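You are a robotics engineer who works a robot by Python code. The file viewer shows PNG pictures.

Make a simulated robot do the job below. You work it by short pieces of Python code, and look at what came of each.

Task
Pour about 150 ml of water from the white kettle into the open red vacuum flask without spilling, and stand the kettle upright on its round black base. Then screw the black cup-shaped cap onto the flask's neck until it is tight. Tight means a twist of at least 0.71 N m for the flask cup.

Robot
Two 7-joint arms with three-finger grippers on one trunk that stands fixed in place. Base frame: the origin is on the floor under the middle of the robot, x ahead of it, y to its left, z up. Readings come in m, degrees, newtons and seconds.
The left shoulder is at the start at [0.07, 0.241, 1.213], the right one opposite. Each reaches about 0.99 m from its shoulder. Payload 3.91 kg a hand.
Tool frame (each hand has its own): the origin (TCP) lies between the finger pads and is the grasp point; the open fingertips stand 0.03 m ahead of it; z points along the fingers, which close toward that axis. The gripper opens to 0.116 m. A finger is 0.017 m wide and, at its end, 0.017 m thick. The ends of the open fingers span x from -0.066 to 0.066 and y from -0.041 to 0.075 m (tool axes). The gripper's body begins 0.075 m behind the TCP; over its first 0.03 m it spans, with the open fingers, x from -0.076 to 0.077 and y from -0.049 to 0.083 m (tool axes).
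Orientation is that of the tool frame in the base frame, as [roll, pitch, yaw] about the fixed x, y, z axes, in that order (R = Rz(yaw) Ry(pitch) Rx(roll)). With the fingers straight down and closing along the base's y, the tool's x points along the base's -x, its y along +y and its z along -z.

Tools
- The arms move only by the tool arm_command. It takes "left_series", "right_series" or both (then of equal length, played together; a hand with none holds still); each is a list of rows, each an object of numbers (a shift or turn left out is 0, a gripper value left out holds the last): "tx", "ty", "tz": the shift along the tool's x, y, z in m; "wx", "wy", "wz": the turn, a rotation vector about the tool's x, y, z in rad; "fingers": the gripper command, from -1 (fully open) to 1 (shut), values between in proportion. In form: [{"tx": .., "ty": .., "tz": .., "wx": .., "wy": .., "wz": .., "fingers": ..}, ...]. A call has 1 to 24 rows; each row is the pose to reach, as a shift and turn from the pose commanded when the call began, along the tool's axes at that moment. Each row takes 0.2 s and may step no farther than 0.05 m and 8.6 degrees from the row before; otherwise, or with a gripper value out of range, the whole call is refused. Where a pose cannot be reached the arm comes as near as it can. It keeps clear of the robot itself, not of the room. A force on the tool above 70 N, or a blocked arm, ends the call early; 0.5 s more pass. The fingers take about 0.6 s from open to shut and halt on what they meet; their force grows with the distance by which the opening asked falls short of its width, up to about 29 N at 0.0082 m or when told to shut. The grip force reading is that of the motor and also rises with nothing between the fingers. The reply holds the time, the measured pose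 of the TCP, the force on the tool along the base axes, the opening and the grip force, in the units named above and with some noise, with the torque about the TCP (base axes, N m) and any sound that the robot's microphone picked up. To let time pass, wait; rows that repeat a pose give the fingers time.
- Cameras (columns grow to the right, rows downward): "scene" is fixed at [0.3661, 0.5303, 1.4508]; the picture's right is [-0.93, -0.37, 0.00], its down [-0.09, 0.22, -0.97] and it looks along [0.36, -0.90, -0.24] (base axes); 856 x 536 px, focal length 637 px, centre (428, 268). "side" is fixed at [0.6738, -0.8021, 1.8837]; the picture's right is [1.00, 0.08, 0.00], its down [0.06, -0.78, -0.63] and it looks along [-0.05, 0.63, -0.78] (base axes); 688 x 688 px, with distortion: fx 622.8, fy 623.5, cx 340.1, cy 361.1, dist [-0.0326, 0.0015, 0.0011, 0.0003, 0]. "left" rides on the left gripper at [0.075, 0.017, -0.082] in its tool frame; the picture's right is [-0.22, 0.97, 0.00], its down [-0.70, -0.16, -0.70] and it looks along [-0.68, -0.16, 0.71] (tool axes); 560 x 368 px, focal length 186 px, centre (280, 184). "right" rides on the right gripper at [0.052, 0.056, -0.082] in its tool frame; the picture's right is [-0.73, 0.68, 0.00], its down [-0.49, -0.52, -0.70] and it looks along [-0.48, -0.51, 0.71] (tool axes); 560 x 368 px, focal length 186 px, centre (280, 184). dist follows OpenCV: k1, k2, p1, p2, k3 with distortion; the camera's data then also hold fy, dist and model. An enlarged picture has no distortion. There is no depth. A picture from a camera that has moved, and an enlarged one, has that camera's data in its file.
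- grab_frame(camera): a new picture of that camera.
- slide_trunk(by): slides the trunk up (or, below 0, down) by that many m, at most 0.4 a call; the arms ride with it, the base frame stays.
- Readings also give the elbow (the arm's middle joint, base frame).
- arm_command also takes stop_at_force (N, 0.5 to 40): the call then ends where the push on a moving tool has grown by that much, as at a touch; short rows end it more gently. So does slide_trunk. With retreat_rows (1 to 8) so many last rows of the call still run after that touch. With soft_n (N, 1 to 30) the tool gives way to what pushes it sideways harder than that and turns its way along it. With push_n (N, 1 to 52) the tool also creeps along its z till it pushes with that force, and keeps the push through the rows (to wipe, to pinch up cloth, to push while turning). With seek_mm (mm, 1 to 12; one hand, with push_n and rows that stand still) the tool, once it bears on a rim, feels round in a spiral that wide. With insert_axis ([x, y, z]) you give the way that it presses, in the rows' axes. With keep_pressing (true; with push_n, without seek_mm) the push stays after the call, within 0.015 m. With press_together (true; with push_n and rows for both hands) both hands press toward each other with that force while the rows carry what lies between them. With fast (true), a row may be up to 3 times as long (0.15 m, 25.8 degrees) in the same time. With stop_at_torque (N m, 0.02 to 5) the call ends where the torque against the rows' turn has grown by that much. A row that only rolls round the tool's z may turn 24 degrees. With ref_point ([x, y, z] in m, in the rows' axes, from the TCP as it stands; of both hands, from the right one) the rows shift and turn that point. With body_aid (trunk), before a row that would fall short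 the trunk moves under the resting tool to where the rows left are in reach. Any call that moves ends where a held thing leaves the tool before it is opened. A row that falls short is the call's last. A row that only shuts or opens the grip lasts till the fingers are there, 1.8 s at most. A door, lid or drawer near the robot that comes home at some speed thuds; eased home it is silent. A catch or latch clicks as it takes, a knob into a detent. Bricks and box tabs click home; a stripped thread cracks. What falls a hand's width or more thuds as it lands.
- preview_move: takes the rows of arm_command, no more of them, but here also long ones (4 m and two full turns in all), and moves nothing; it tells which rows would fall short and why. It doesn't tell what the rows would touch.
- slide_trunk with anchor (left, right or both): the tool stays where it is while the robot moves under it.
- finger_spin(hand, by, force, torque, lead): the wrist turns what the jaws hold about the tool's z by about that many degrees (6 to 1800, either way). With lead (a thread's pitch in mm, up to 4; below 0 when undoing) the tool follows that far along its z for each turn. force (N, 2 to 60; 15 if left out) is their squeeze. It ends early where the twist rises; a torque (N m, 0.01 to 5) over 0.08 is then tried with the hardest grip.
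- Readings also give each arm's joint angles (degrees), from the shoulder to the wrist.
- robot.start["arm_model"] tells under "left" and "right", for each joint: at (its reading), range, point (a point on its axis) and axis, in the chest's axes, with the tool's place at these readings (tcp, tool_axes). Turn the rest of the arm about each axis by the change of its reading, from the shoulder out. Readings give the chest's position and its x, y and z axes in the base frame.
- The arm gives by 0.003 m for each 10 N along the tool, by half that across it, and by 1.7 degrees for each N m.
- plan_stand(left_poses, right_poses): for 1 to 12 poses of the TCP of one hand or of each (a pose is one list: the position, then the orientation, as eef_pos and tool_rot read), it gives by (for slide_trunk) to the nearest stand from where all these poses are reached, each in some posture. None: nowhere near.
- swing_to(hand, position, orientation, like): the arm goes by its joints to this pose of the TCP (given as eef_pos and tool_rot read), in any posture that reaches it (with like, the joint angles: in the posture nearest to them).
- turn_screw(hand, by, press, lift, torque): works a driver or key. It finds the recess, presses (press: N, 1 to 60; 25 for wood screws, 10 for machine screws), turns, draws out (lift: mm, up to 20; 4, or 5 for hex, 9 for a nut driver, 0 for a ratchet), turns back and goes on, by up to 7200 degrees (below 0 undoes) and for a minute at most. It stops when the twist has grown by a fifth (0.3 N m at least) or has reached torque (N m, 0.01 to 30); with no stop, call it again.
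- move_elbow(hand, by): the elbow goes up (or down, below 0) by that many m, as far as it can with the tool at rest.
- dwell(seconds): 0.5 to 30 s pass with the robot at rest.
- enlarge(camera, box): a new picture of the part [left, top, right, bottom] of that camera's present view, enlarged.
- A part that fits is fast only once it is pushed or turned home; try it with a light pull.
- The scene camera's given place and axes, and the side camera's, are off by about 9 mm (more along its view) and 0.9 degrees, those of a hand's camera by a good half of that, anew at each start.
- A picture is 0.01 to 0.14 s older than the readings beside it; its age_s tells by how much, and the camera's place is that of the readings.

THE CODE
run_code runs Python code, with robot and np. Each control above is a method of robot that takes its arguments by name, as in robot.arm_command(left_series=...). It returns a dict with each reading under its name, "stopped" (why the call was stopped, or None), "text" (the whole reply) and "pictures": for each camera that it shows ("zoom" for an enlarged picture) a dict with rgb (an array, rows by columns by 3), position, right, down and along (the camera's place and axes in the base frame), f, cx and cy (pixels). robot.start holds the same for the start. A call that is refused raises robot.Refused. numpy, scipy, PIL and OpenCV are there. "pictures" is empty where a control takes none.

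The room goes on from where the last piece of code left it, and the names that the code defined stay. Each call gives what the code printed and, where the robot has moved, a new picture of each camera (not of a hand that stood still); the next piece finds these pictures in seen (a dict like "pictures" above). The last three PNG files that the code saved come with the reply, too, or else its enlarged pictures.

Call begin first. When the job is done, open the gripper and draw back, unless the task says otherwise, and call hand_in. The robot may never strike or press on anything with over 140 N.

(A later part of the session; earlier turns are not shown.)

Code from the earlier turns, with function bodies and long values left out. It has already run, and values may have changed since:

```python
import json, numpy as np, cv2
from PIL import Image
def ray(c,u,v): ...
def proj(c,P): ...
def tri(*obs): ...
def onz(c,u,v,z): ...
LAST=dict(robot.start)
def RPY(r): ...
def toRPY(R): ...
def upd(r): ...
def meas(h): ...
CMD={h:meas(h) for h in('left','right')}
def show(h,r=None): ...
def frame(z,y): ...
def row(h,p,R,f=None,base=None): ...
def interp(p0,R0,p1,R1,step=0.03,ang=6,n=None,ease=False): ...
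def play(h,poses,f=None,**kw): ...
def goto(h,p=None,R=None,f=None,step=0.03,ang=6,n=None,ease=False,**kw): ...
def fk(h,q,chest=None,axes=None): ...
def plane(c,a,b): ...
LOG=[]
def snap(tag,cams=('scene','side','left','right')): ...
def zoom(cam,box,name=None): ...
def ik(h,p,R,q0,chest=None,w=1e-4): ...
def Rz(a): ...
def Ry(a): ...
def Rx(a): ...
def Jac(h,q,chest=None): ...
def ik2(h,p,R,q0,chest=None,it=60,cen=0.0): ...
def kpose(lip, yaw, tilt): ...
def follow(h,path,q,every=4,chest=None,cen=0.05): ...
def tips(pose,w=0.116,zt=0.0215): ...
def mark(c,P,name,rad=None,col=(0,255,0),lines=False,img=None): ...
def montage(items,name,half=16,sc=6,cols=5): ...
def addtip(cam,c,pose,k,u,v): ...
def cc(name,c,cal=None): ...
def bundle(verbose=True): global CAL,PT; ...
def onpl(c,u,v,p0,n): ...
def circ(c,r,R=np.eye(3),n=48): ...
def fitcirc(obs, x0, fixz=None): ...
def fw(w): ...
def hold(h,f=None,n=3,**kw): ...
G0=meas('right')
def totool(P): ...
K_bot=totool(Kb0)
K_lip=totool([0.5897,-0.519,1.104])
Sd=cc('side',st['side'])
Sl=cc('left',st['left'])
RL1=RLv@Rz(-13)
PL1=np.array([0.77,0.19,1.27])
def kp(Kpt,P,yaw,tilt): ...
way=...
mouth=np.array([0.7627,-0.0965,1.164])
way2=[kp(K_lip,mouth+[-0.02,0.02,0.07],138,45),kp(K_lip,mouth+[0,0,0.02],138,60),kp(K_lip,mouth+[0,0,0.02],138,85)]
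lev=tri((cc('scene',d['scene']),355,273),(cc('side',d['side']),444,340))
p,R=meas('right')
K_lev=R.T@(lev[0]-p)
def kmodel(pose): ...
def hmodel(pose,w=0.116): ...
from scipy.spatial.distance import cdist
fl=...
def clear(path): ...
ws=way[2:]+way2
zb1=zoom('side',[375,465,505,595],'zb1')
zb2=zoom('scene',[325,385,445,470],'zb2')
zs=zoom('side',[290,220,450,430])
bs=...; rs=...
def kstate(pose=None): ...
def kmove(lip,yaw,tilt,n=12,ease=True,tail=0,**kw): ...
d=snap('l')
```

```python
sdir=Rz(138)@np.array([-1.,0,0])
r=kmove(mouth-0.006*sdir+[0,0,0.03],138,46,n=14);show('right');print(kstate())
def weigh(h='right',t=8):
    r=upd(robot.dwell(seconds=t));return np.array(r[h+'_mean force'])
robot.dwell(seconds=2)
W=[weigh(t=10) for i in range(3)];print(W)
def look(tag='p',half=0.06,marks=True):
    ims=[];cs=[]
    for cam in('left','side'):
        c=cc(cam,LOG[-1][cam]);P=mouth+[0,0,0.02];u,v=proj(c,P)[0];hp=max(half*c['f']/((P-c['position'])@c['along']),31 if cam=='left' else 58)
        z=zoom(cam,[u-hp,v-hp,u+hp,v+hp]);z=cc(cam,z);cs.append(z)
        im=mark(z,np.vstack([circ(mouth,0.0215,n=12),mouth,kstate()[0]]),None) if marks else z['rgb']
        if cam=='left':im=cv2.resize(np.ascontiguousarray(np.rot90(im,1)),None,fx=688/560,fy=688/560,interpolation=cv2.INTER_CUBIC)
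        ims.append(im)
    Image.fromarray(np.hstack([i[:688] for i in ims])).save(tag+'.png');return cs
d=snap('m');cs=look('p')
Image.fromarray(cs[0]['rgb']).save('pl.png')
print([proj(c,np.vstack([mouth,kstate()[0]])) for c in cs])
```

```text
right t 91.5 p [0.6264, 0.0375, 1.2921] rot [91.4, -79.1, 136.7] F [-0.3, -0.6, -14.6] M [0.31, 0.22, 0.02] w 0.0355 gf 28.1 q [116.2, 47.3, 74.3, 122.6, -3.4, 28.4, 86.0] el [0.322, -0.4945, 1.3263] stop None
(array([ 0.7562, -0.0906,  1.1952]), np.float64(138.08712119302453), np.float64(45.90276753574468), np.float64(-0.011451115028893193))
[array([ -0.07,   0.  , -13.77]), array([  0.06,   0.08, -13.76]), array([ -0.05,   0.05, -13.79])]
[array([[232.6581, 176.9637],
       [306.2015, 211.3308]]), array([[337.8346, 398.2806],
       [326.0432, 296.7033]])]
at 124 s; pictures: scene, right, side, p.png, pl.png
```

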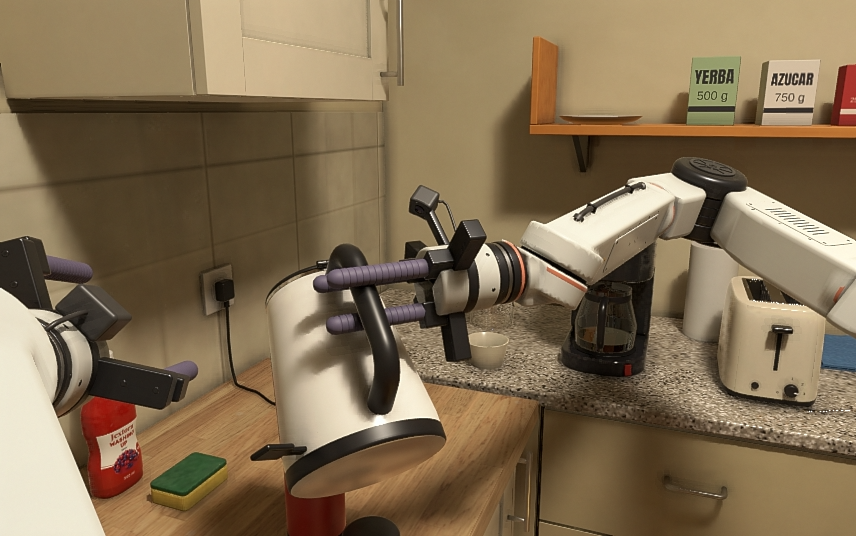

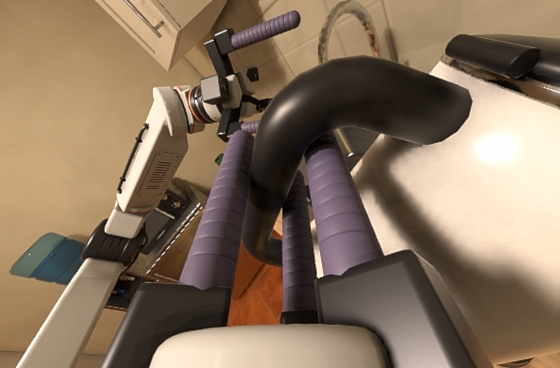

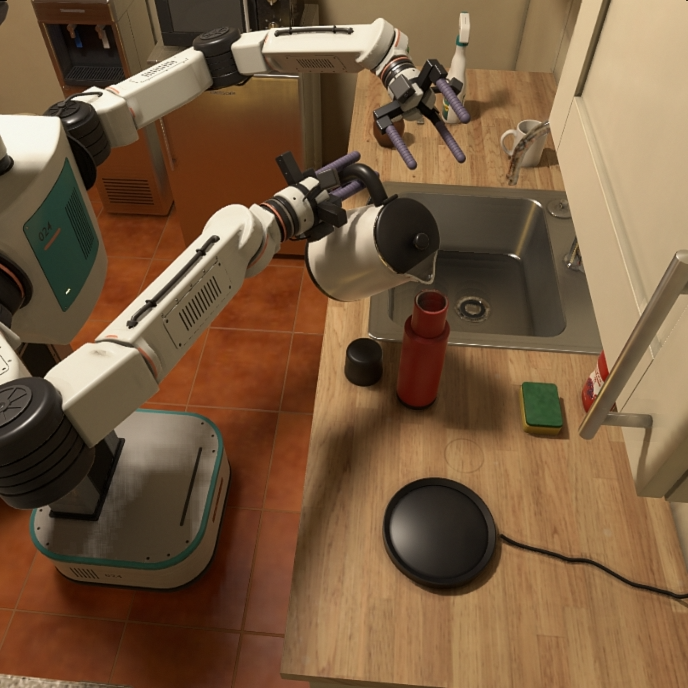

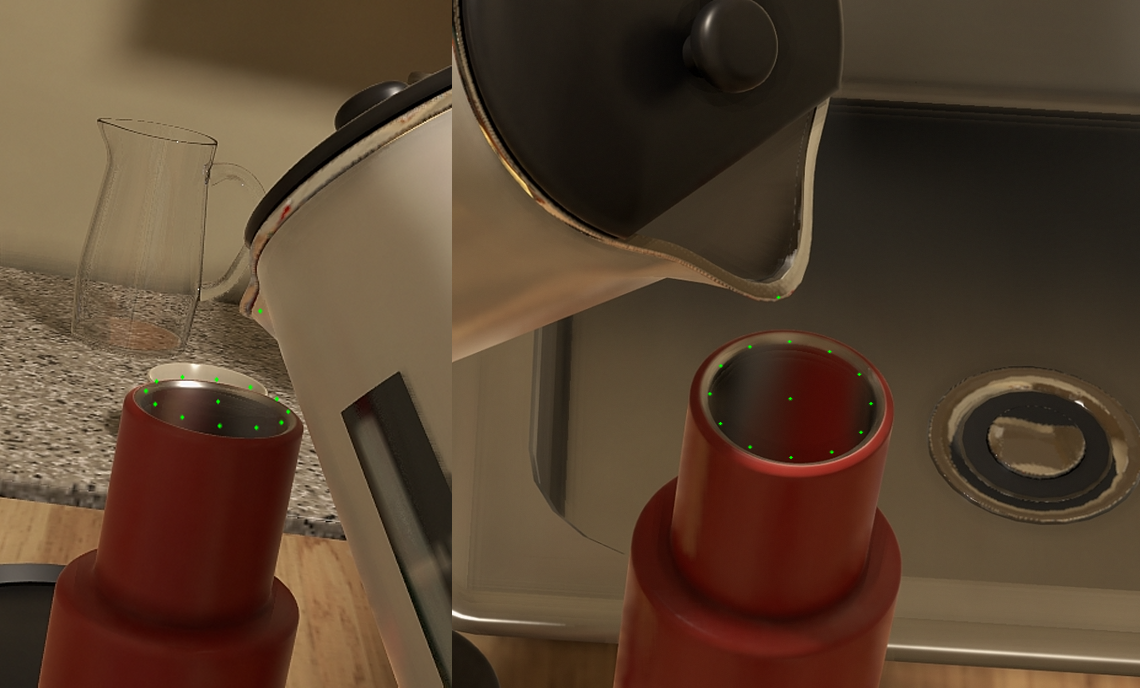

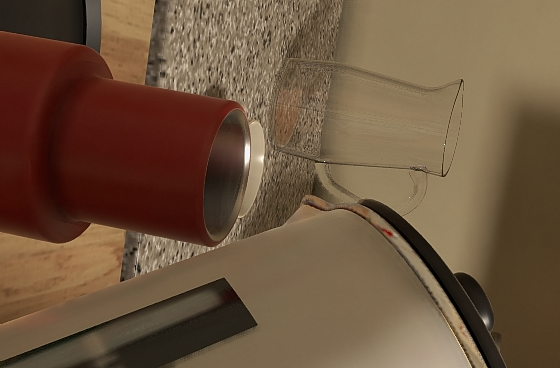

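```python
lipm,e1=tri((cs[0],304,199),(cs[1],333,294));mm,e2=tri((cs[0],227.5,177),(cs[1],338,398))
print(lipm,e1,mm,e2,'rel',lipm-mm,'model rel',kstate()[0]-mouth)
zw=zoom('left',[205,135,305,215]);Image.fromarray(np.rot90((255*(zw['rgb']/255.)**0.6).astype(np.uint8))).resize((736,1120),Image.BICUBIC).save('zw.png')
Image.fromarray(np.rot90(d['left']['rgb'])).resize((736,1120),Image.BICUBIC).save('lf.png')
# volume held below the lip for each tilt
g=np.mgrid[-0.08:0.085:0.0015,-0.08:0.08:0.0015,0.013:0.196:0.0015].reshape(3,-1).T
rin=0.0775-(g[:,2]-0.013)/0.18*0.0155
g=g[np.hypot(g[:,0],g[:,1])<rin]
def Vhold(t):
    t=np.radians(t);h=lambda x,z:z*np.cos(t)-x*np.sin(t)
    return (h(g[:,0],g[:,2])<max(h(0.079,0.196),h(0.0635,0.172))).sum()*0.0015**3*1e6
print([(t,int(Vhold(t))) for t in range(44,90,3)])
```

```text
[ 0.7592 -0.0884  1.1944] [0.0012 0.0012] [ 0.7627 -0.095   1.1626] [0.0002 0.0002] rel [-0.0035  0.0066  0.0319] model rel [-0.0067  0.0059  0.0315]
[(44, 1757), (47, 1621), (50, 1464), (53, 1292), (56, 1121), (59, 979), (62, 857), (65, 741), (68, 633), (71, 531), (74, 436), (77, 348), (80, 267), (83, 193), (86, 127), (89, 70)]
at 124 s; pictures: zw.png, lf.png
```

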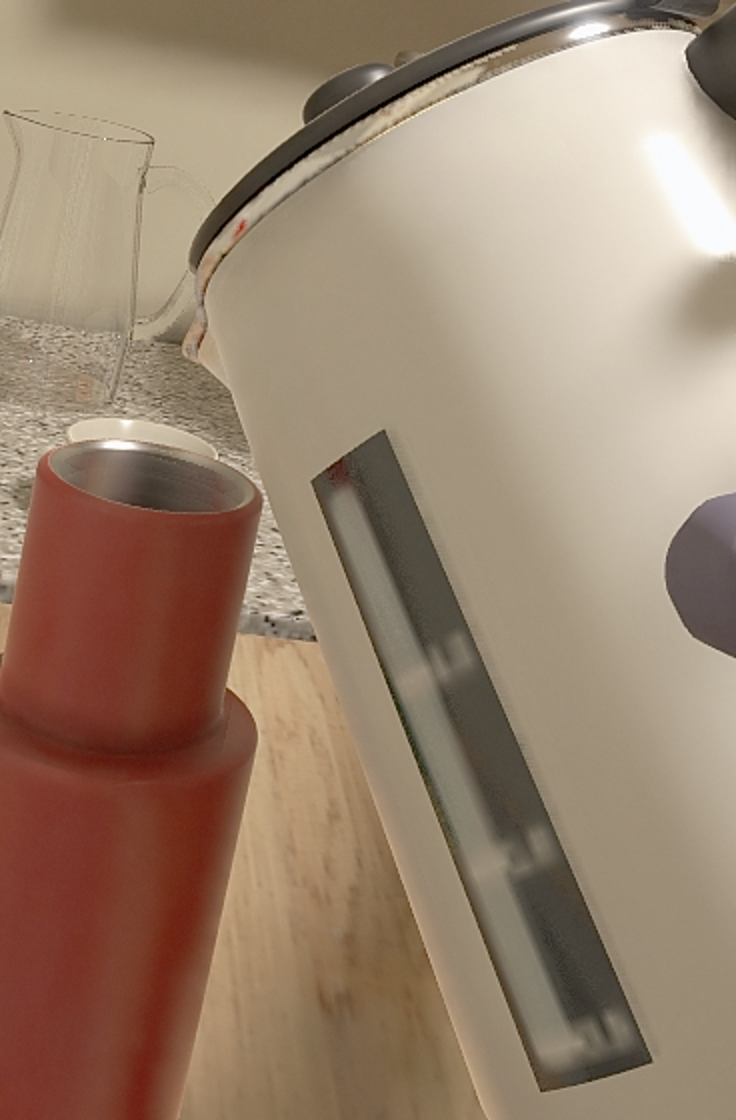

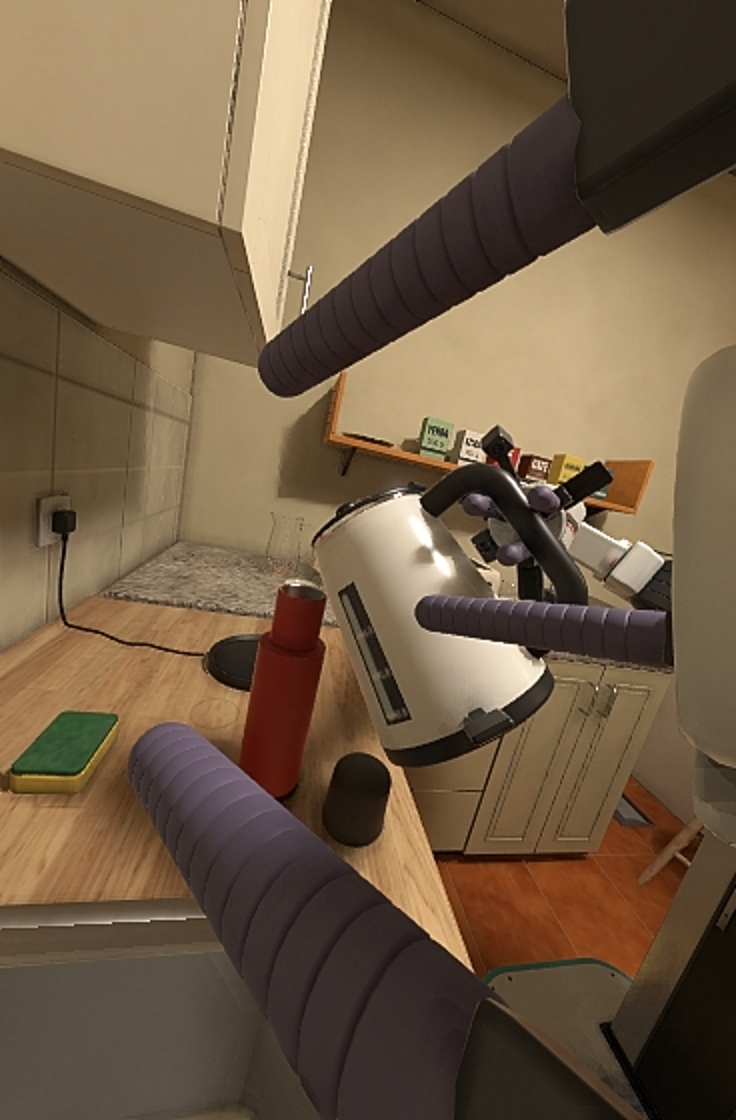

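```python
L={d_['tag']:d_ for d_ in LOG}
Rk_=cc('right',L['k']['right'])
print('faucet end',tri((Sd,512,182),(Rk_,36,135)),'arc',tri((Sd,545,127),(Rk_,22,45)),'base',tri((Sl,352,193),(Rk_,124,157)))
print(cc('left',d['left'])['position'])
PL2=np.array([0.852,0.075,1.225]);RL2=RL1@Rz(0)
hl=hmodel((PL2,RL2));print(hl.min(0),hl.max(0),'cam',PL2+RL2@[.075,.017,-.082])
for t in(46,60,75,90):
    km=kmodel(kp(K_lip,mouth+[0,0,0.015],138,t))
    print(t,[round(cdist(km,hmodel(w)).min(),3) for w in interp(PL1,RL1,PL2,RL2,n=5)])
print(cdist(hl,fl).min())
print(robot.preview_move(left_series=[row('left',PL2,RL2)])['text'])
```

```text
faucet end (array([0.9369, 0.3014, 1.1134]), array([0.002, 0.002])) arc (array([0.9531, 0.2299, 1.2804]), array([0.0021, 0.0021])) base (array([1.1322, 0.3118, 0.9025]), array([0.0003, 0.0003]))
[0.7953 0.2982 1.296 ]
[0.726  0.0221 1.1727] [0.9011 0.2077 1.3358] cam [0.8758 0.1821 1.2496]
46 [np.float64(0.089), np.float64(0.08), np.float64(0.078), np.float64(0.068), np.float64(0.062)]
60 [np.float64(0.059), np.float64(0.052), np.float64(0.044), np.float64(0.045), np.float64(0.055)]
75 [np.float64(0.051), np.float64(0.05), np.float64(0.043), np.float64(0.044), np.float64(0.054)]
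90 [np.float64(0.074), np.float64(0.076), np.float64(0.064), np.float64(0.062), np.float64(0.064)]
0.10701732784043375
every row is in reach
at 124 s; pictures: scene, side
```

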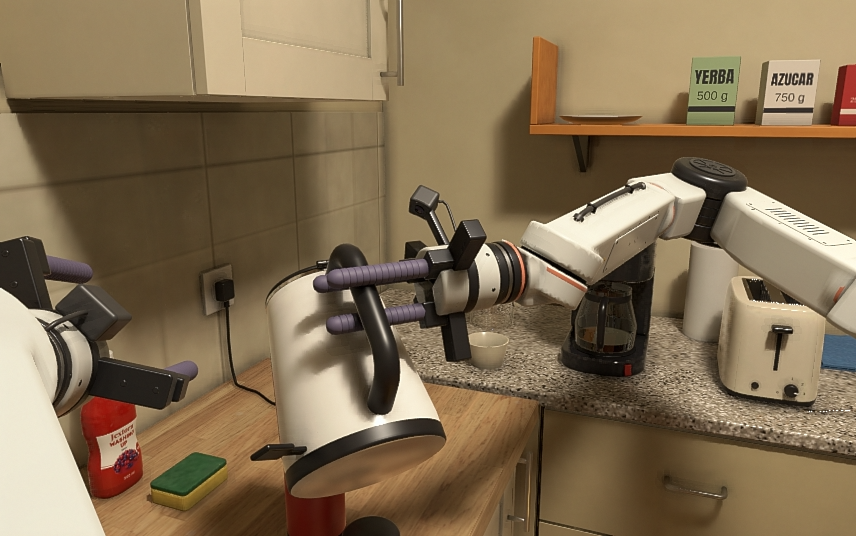

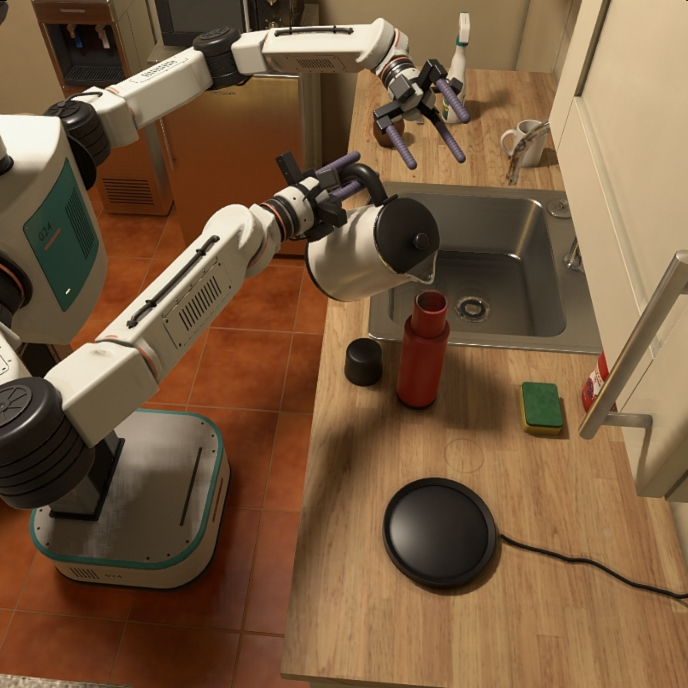

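```python
r=goto('left',PL2,RL2,n=12,ease=True);show('left');show('right')
d=snap('n');cs=look('p')
Image.fromarray(cs[0]['rgb']).save('pl.png')
print([proj(c,np.vstack([mouth,kstate()[0]])) for c in cs],kstate())
```

```text
left t 126.4 p [0.8518, 0.0773, 1.2253] rot [108.1, 12.5, 35.9] F [0.4, -1.5, 0.2] M [-0.04, 0.0, 0.03] w 0.116 gf 0.0 q [93.0, 36.4, 97.5, 68.2, -35.9, -43.5, -111.8] el [0.3853, 0.4344, 1.2346] stop None
right t 126.4 p [0.6261, 0.037, 1.2924] rot [91.4, -79.1, 136.7] F [0.0, 0.0, -13.1] M [0.34, 0.24, 0.02] w 0.0355 gf 28.7 q [116.3, 47.3, 74.2, 122.7, -3.3, 28.5, 86.0] el [0.322, -0.4945, 1.3263] stop None
[array([[225.2826, 171.6325],
       [309.3199, 220.4538]]), array([[337.8346, 398.2806],
       [325.7736, 298.2289]])] (array([ 0.7559, -0.0911,  1.1955]), np.float64(138.08712119302453), np.float64(45.90276753574468), np.float64(-0.011451115028893193))
at 126 s; pictures: scene, left, side, p.png, pl.png
```

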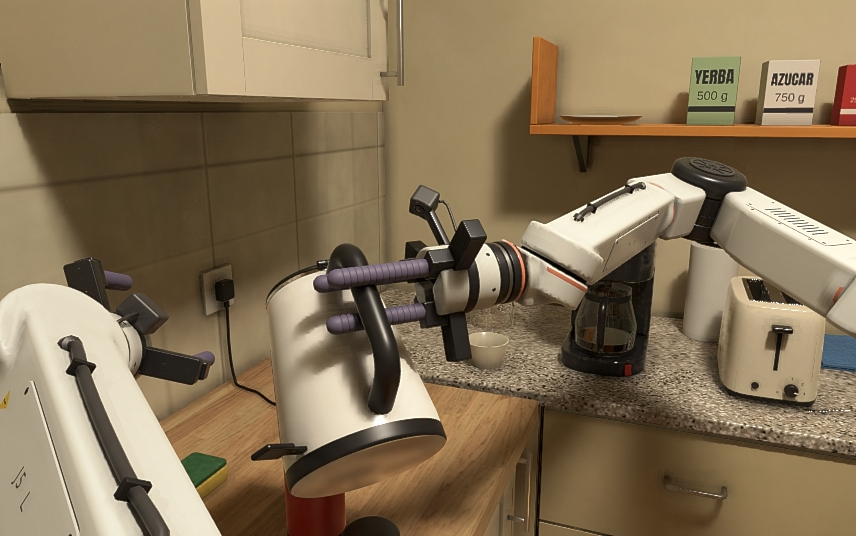

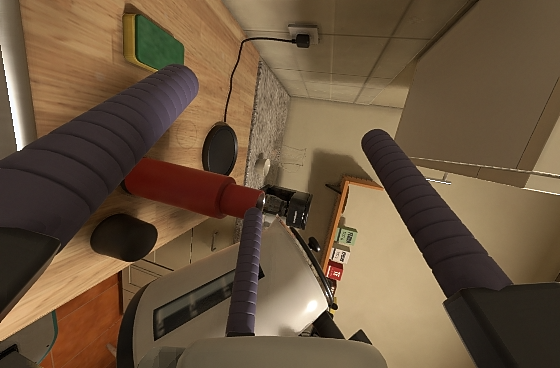

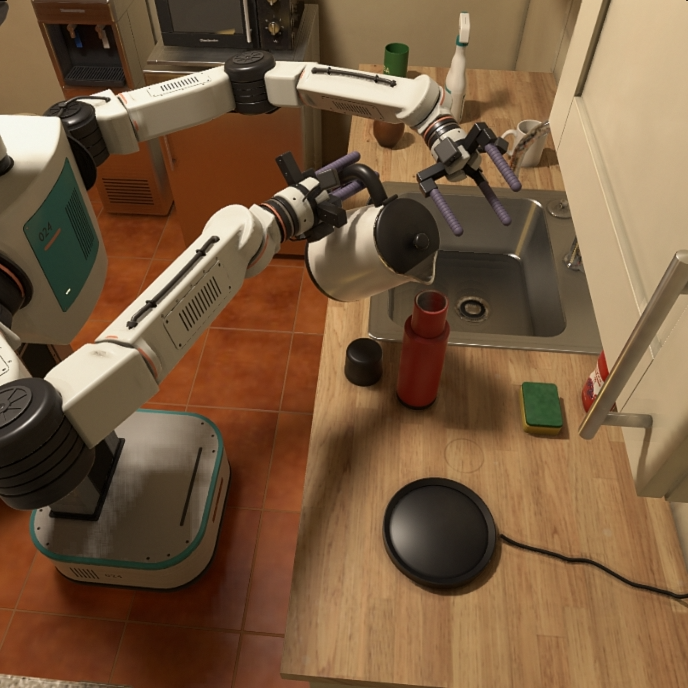

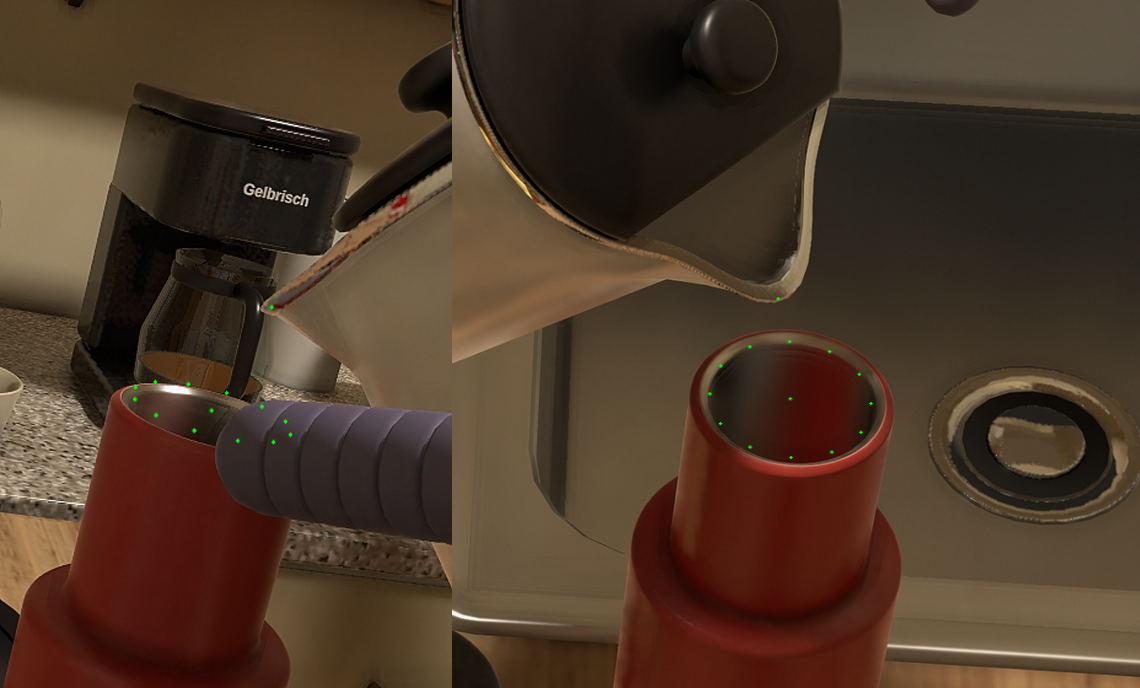

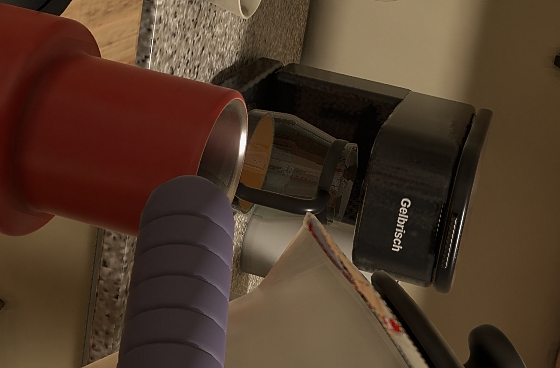

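```python
p,R=meas('right');K_lip=K_lip+R.T@np.array([0.002,0.001,0])
a=min((-8,8),key=lambda a:tips((PL2,RL2@Rz(a)))[1][2]);print(a)
RL3=RL2@Rz(a)
r=goto('left',PL2,RL3,n=5)
LIP=mouth-0.008*sdir+[0,0,0.0135]
print(robot.preview_move(right_series=[row('right',*kp(K_lip,LIP,138,t)) for t in(54,62,70,78,86,92)])['text'])
r=kmove(LIP,138,54,n=16,stop_at_force=3);show('right');print(kstate(),kstate()[0]-LIP)
print(weigh(t=3))
d=snap('o');cs=look('p')
```

```text
8
every row is in reach
right t 131.2 p [0.634, 0.0246, 1.2996] rot [92.9, -87.0, 135.4] F [-0.1, -0.1, -13.4] M [0.19, 0.05, 0.04] w 0.0355 gf 28.5 q [115.3, 48.7, 76.1, 121.3, 0.8, 25.5, 90.6] el [0.3181, -0.4971, 1.3207] stop None
(array([ 0.7552, -0.0919,  1.1784]), np.float64(138.2734726094359), np.float64(53.8033867806385), np.float64(0.1008437312508304)) [-0.0016 -0.0008  0.0009]
[ -0.11   0.17 -13.8 ]
at 134 s; pictures: scene, right, left, side, p.png
```

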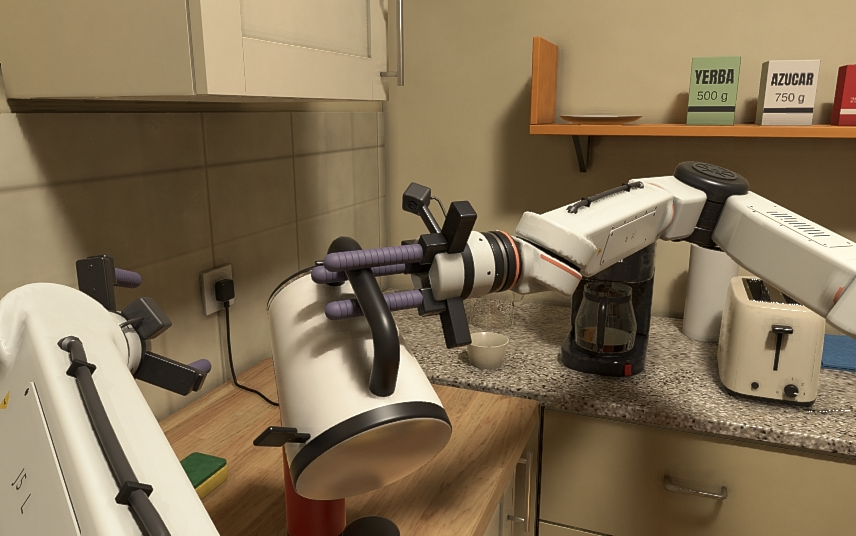

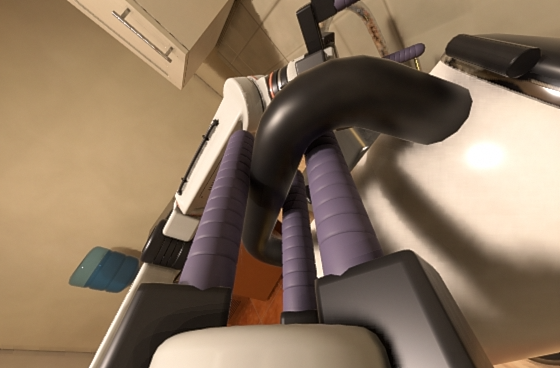

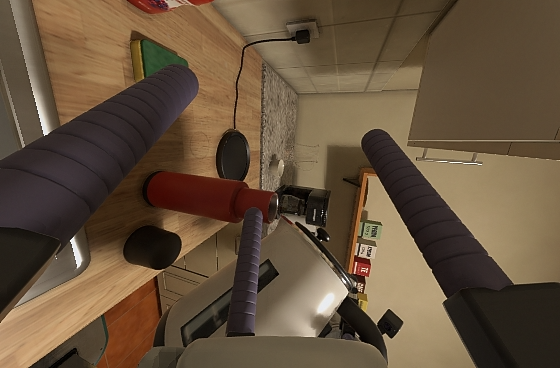

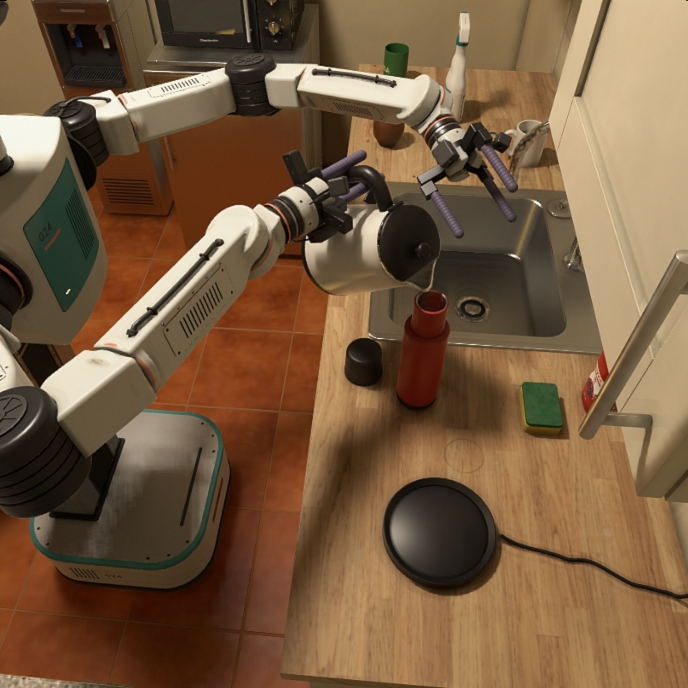

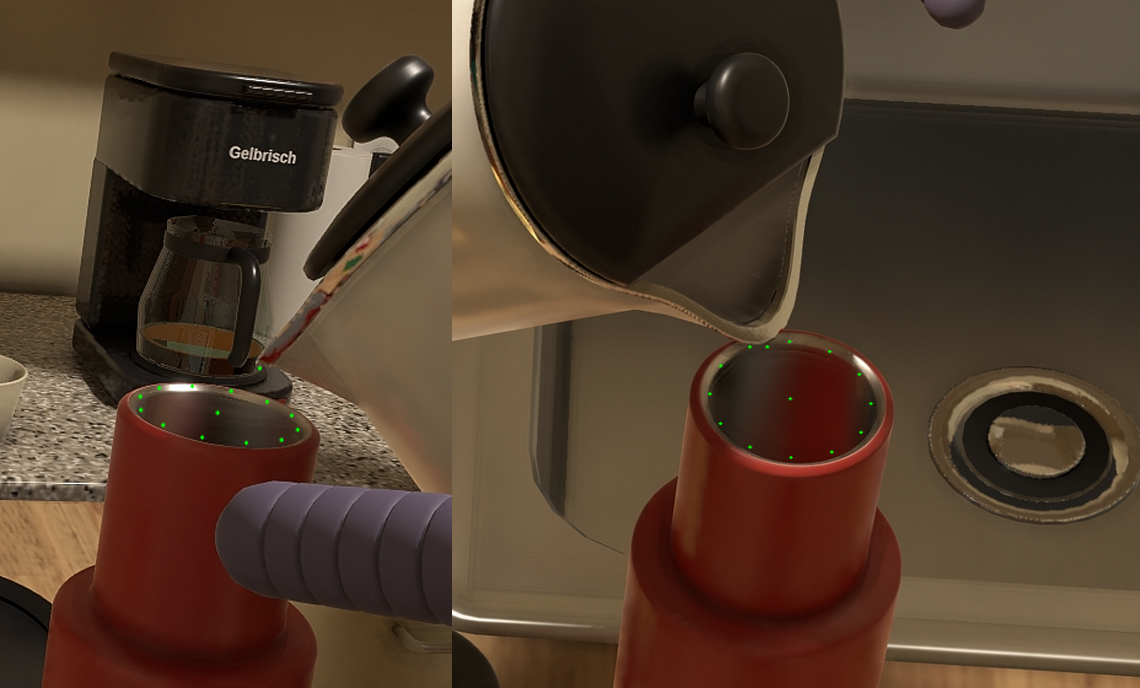

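```python
W0=13.775
LIP=mouth-0.006*sdir+[0.001,0.001,0.0115]
def quick():
    ims=[]
    for cam in('left','side'):
        c=cc(cam,LOG[-1][cam]);P=mouth+[0,0,0.012];u,v=proj(c,P)[0];hp=31 if cam=='left' else 58
        z=cc(cam,zoom(cam,[u-hp,v-hp,u+hp,v+hp]));u,v=proj(z,P)[0];u=int(u);v=int(v)
        im=z['rgb'][max(v-140,0):max(v-140,0)+280,u-140:u+140]
        im=(255*(im/255.)**0.75).astype(np.uint8)
        ims.append(np.rot90(im,1) if cam=='left' else im)
    return np.vstack(ims)
HIST=[]
def steps(tilts,limit,t=1.5,n=4):
    out=[]
    for tl in tilts:
        r=kmove(LIP,138,tl,n=n)
        f=weigh(t=t);ml=(W0+f[2])/9.81*1000;k=kstate()
        HIST.append((LAST['time_s'],tl,ml));print(LAST['time_s'],tl,'ml %.0f'%ml,f,'lip err',(k[0]-LIP)*1000,round(k[2],1),LAST['right_moment'],LAST['right_joint angles'])
        im=np.ascontiguousarray(quick());cv2.putText(im,'%.1f %.0f'%(tl,ml),(4,16),0,0.6,(255,255,0),2);out.append(im)
        if ml>limit or r['stopped']:break
    Image.fromarray(np.hstack(out[-5:])).save('q.png')
steps([56,58,60,62],22)
```

```text
136.9 56 ml 14 [  0.07   0.09 -13.64] lip err [-2.8514  0.6986  2.4404] 55.8 [0.17, 0.06, 0.0] [115.8, 48.6, 76.0, 120.6, 2.8, 24.9, 91.5]
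139.6 58 ml -3 [ -0.07   0.09 -13.8 ] lip err [-2.1698 -0.5013  1.1308] 57.9 [0.12, 0.01, -0.01] [115.7, 49.0, 76.5, 119.9, 4.3, 23.7, 92.5]
142.4 60 ml -2 [  0.03  -0.24 -13.79] lip err [-1.2889  0.7409  1.2175] 59.8 [0.14, -0.09, -0.01] [116.2, 49.0, 76.6, 119.0, 6.3, 22.6, 93.5]
144.9 62 ml -3 [  0.08   0.03 -13.8 ] lip err [-0.1682  1.1931  0.5422] 61.7 [0.03, -0.13, -0.01] [116.6, 49.1, 76.7, 118.2, 8.0, 21.4, 94.4]
at 145 s; pictures: scene, right, side, q.png
```

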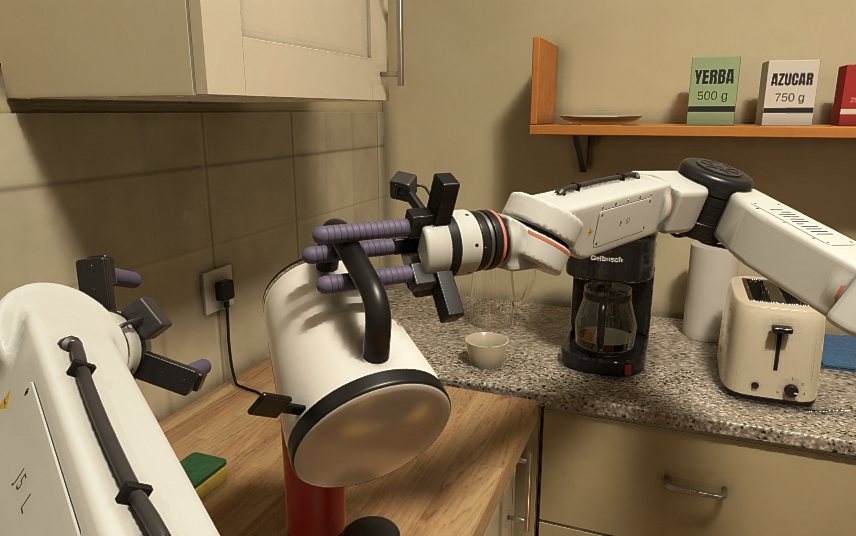

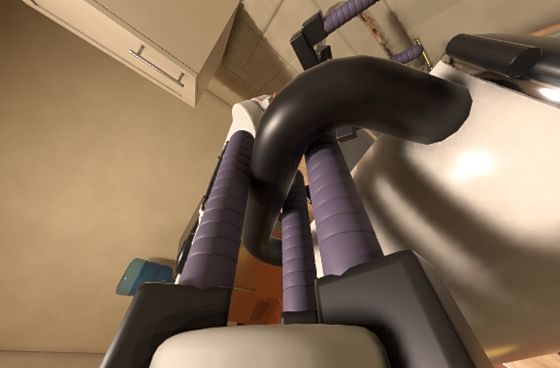

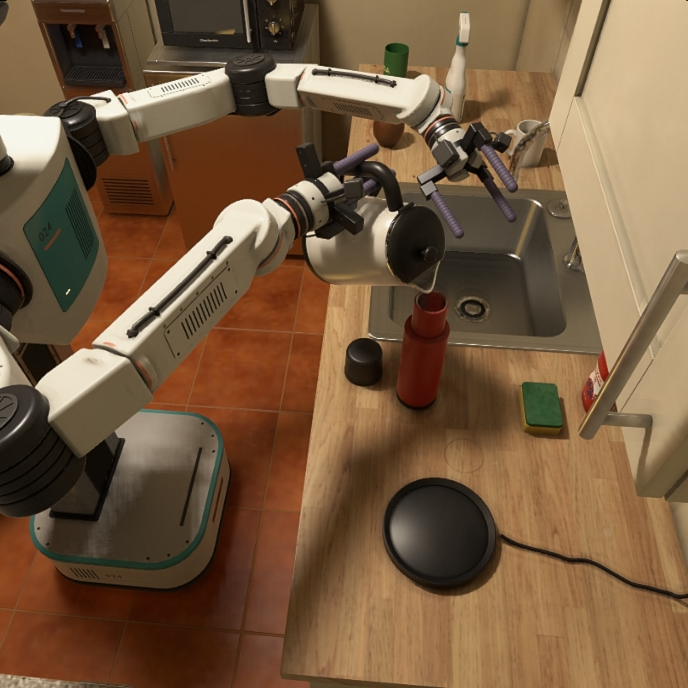

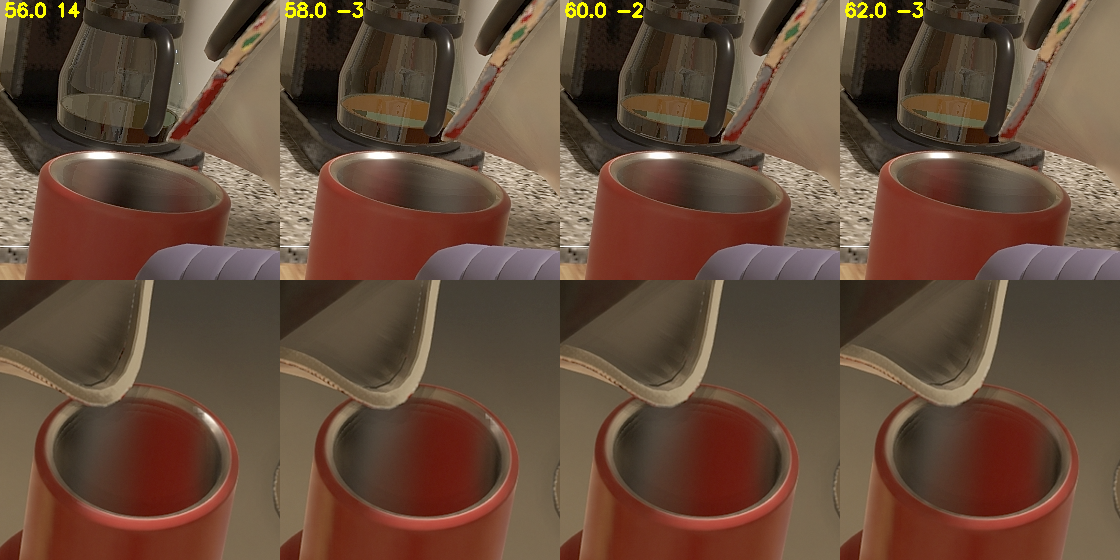

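```python
steps([63.5,65,66.5,68,69.5],20)
```

```text
147.6 63.5 ml 6 [  0.04   0.13 -13.72] lip err [-1.0266  0.4397  2.1209] 63.1 [0.04, -0.14, 0.01] [117.0, 49.2, 76.6, 117.6, 9.7, 20.5, 95.1]
150.1 65 ml -4 [ -0.22   0.02 -13.81] lip err [-0.4955 -0.1449  1.0479] 64.6 [-0.02, -0.18, -0.01] [117.6, 49.4, 76.4, 116.9, 11.4, 19.5, 95.8]
152.9 66.5 ml -10 [  0.18  -0.06 -13.87] lip err [-1.378   1.7874  1.0859] 66.4 [-0.04, -0.21, -0.02] [118.1, 49.4, 76.2, 116.4, 13.1, 18.7, 96.5]
155.6 68 ml -30 [  0.24  -0.16 -14.07] lip err [-1.4205  0.4575  1.063 ] 67.8 [-0.04, -0.22, -0.01] [118.5, 49.5, 76.1, 115.7, 14.5, 17.8, 97.0]
158.2 69.5 ml -4 [  0.18  -0.03 -13.81] lip err [-0.9747 -0.1358  2.0596] 69.4 [-0.06, -0.26, -0.02] [118.5, 49.5, 76.2, 115.1, 15.7, 17.5, 97.8]
at 158 s; pictures: scene, right, side, q.png
```

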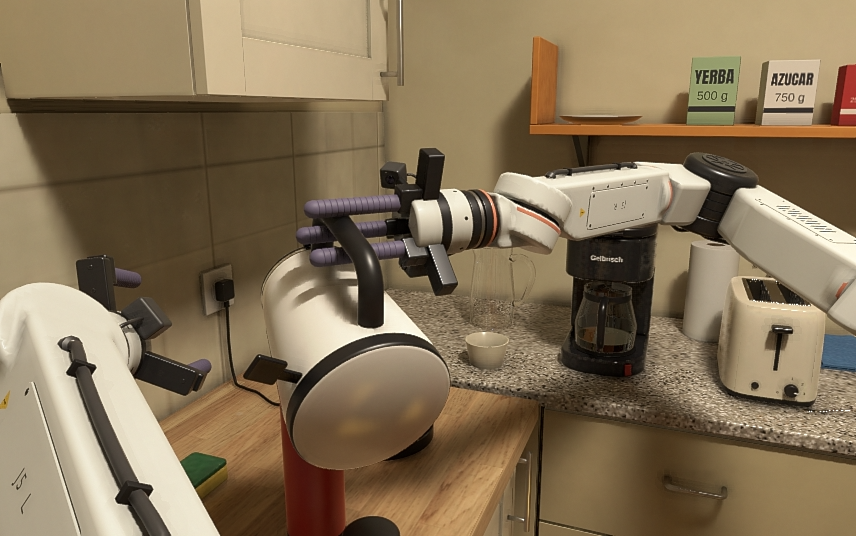

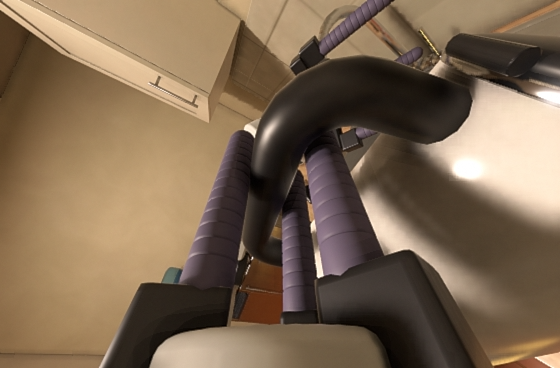

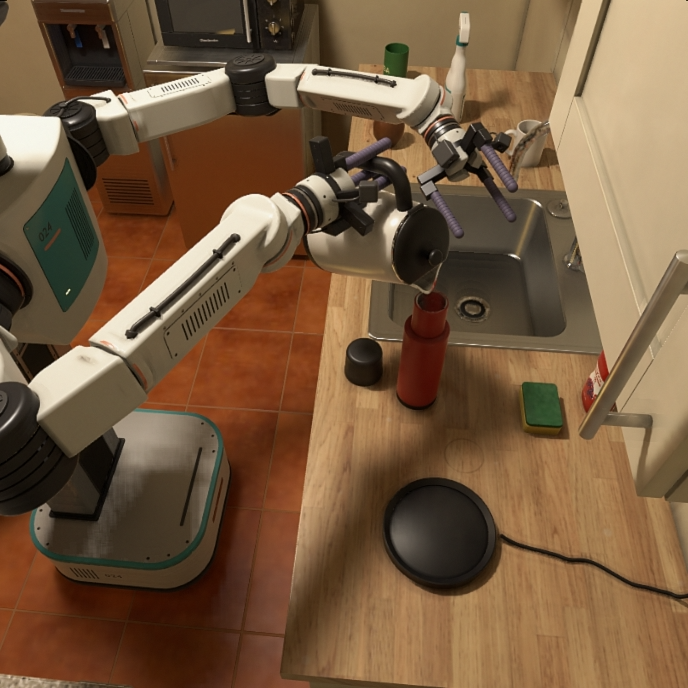

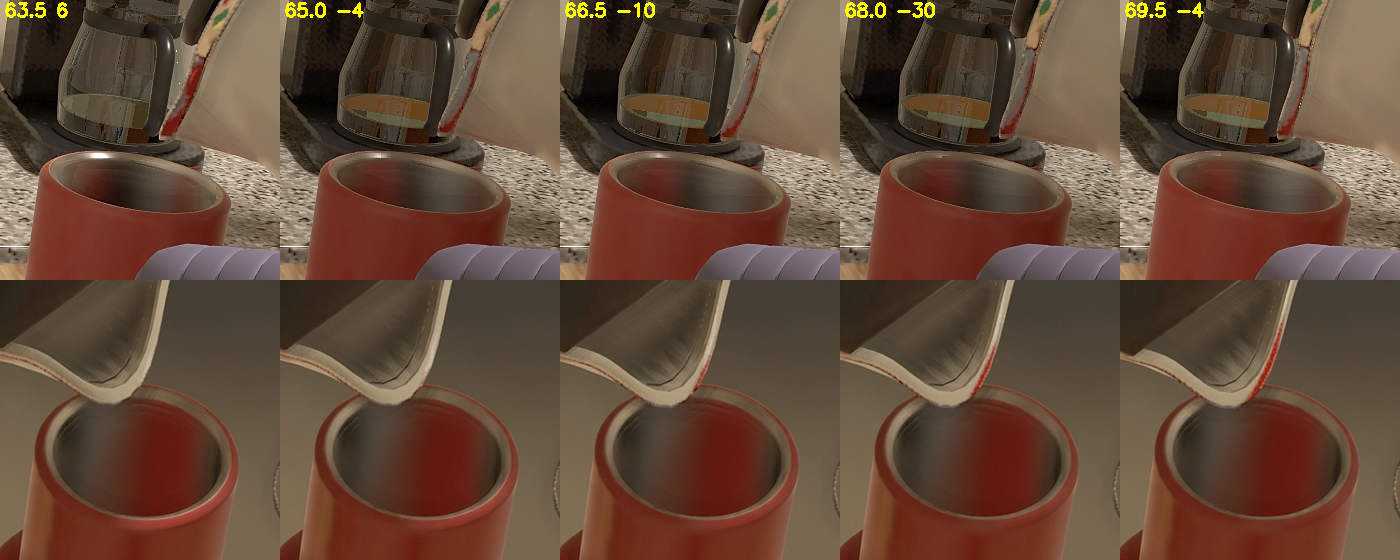

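```python
steps([71,72.5,74,75.5],18,t=2)
```

```text
162.1 71 ml 16 [  0.19  -0.06 -13.62] lip err [-1.7159  2.0962  2.4327] 70.8 [-0.12, -0.29, 0.03] [118.9, 49.5, 76.0, 114.5, 16.6, 16.7, 99.0]
165.4 72.5 ml -8 [ -0.04  -0.17 -13.85] lip err [0.0116 2.1976 2.1633] 72.1 [-0.13, -0.28, -0.02] [119.7, 49.3, 75.4, 113.6, 18.3, 15.7, 99.5]
168.9 74 ml 10 [  0.05   0.   -13.68] lip err [-1.7078  2.1645  2.301 ] 73.9 [-0.15, -0.34, -0.03] [119.6, 49.6, 75.6, 113.1, 19.6, 14.8, 100.4]
172.4 75.5 ml 71 [  0.05  -0.02 -13.08] lip err [0.6931 0.9349 2.0135] 75.3 [-0.18, -0.33, -0.03] [120.1, 49.6, 75.2, 112.2, 21.3, 13.6, 101.0]
at 173 s; pictures: scene, right, side, q.png
```

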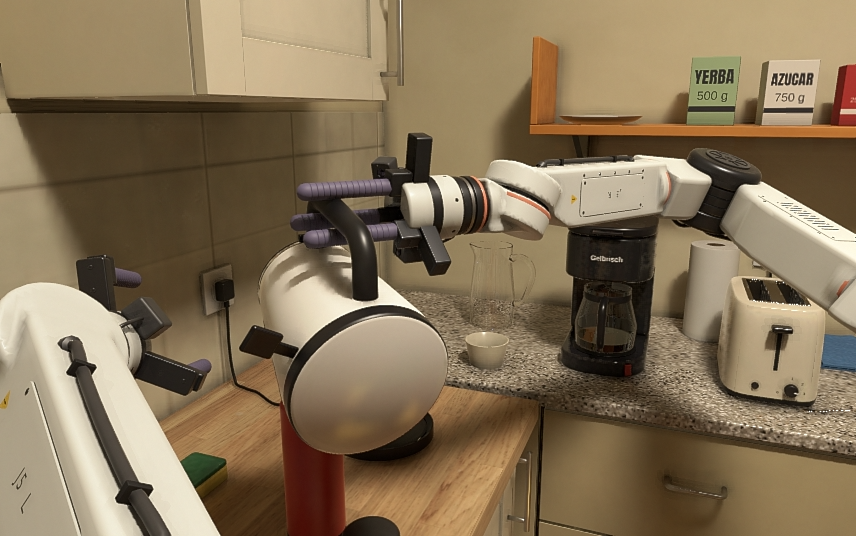

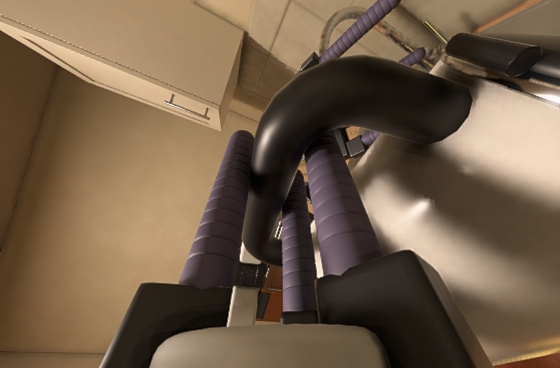

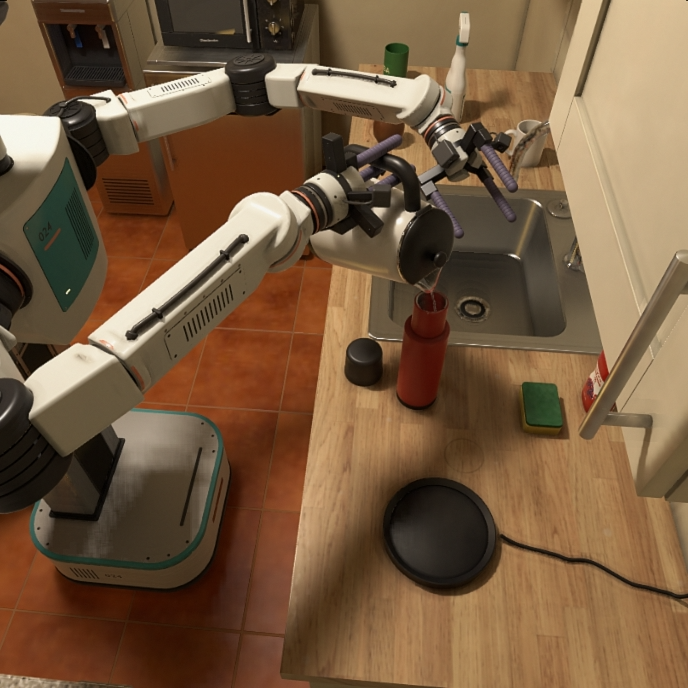

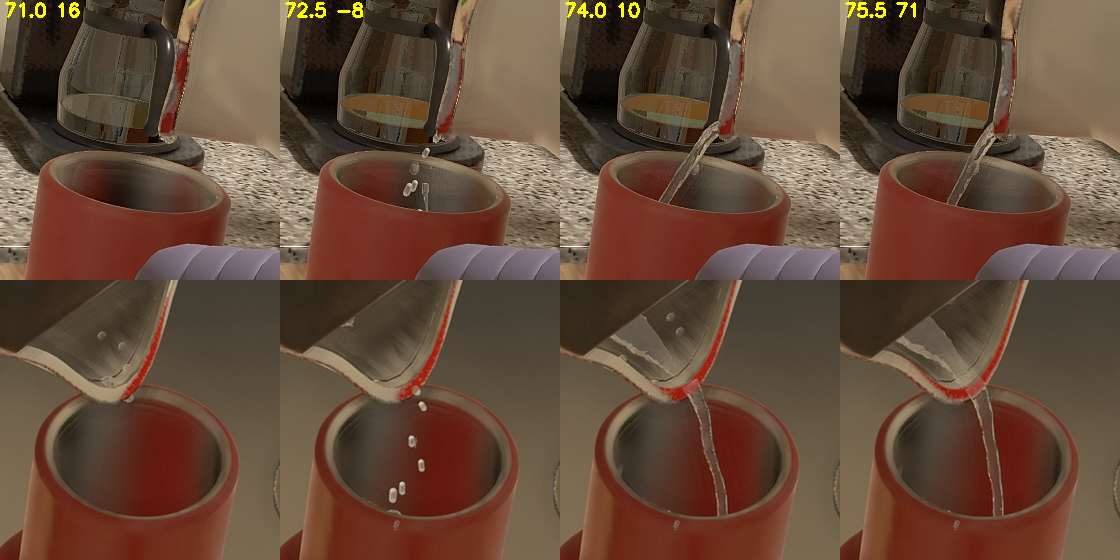

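```python
out=[];mls=[]
for i in range(5):
    f=weigh(t=1.5);ml=(W0+f[2])/9.81*1000;mls.append(ml);print(LAST['time_s'],round(ml))
    if ml>=140 or (len(mls)>1 and np.mean(mls[-2:])>=125):break
    if i%2==0: out.append(quick())
r=kmove(LIP,138,68,n=6)
out.append(quick())
robot.dwell(seconds=2)
Ws=[weigh(t=10) for i in range(2)];print(Ws,[(W0+w[2])/9.81*1000 for w in Ws],LAST['time_s'],kstate())
out.append(quick())
Image.fromarray(np.hstack(out)).save('q.png')
```

```text
177.9 96
179.8 86
181.4 117
183.2 77
184.8 113
[array([ -0.02,  -0.03, -12.8 ]), array([ -0.02,   0.  , -12.7 ])] [np.float64(99.38837920489293), np.float64(109.58205912334364)] 209.9 (array([ 0.7588, -0.0903,  1.1754]), np.float64(138.1354043527838), np.float64(67.79782456658333), np.float64(0.04880212122203974))
at 210 s; pictures: scene, right, side, q.png
```

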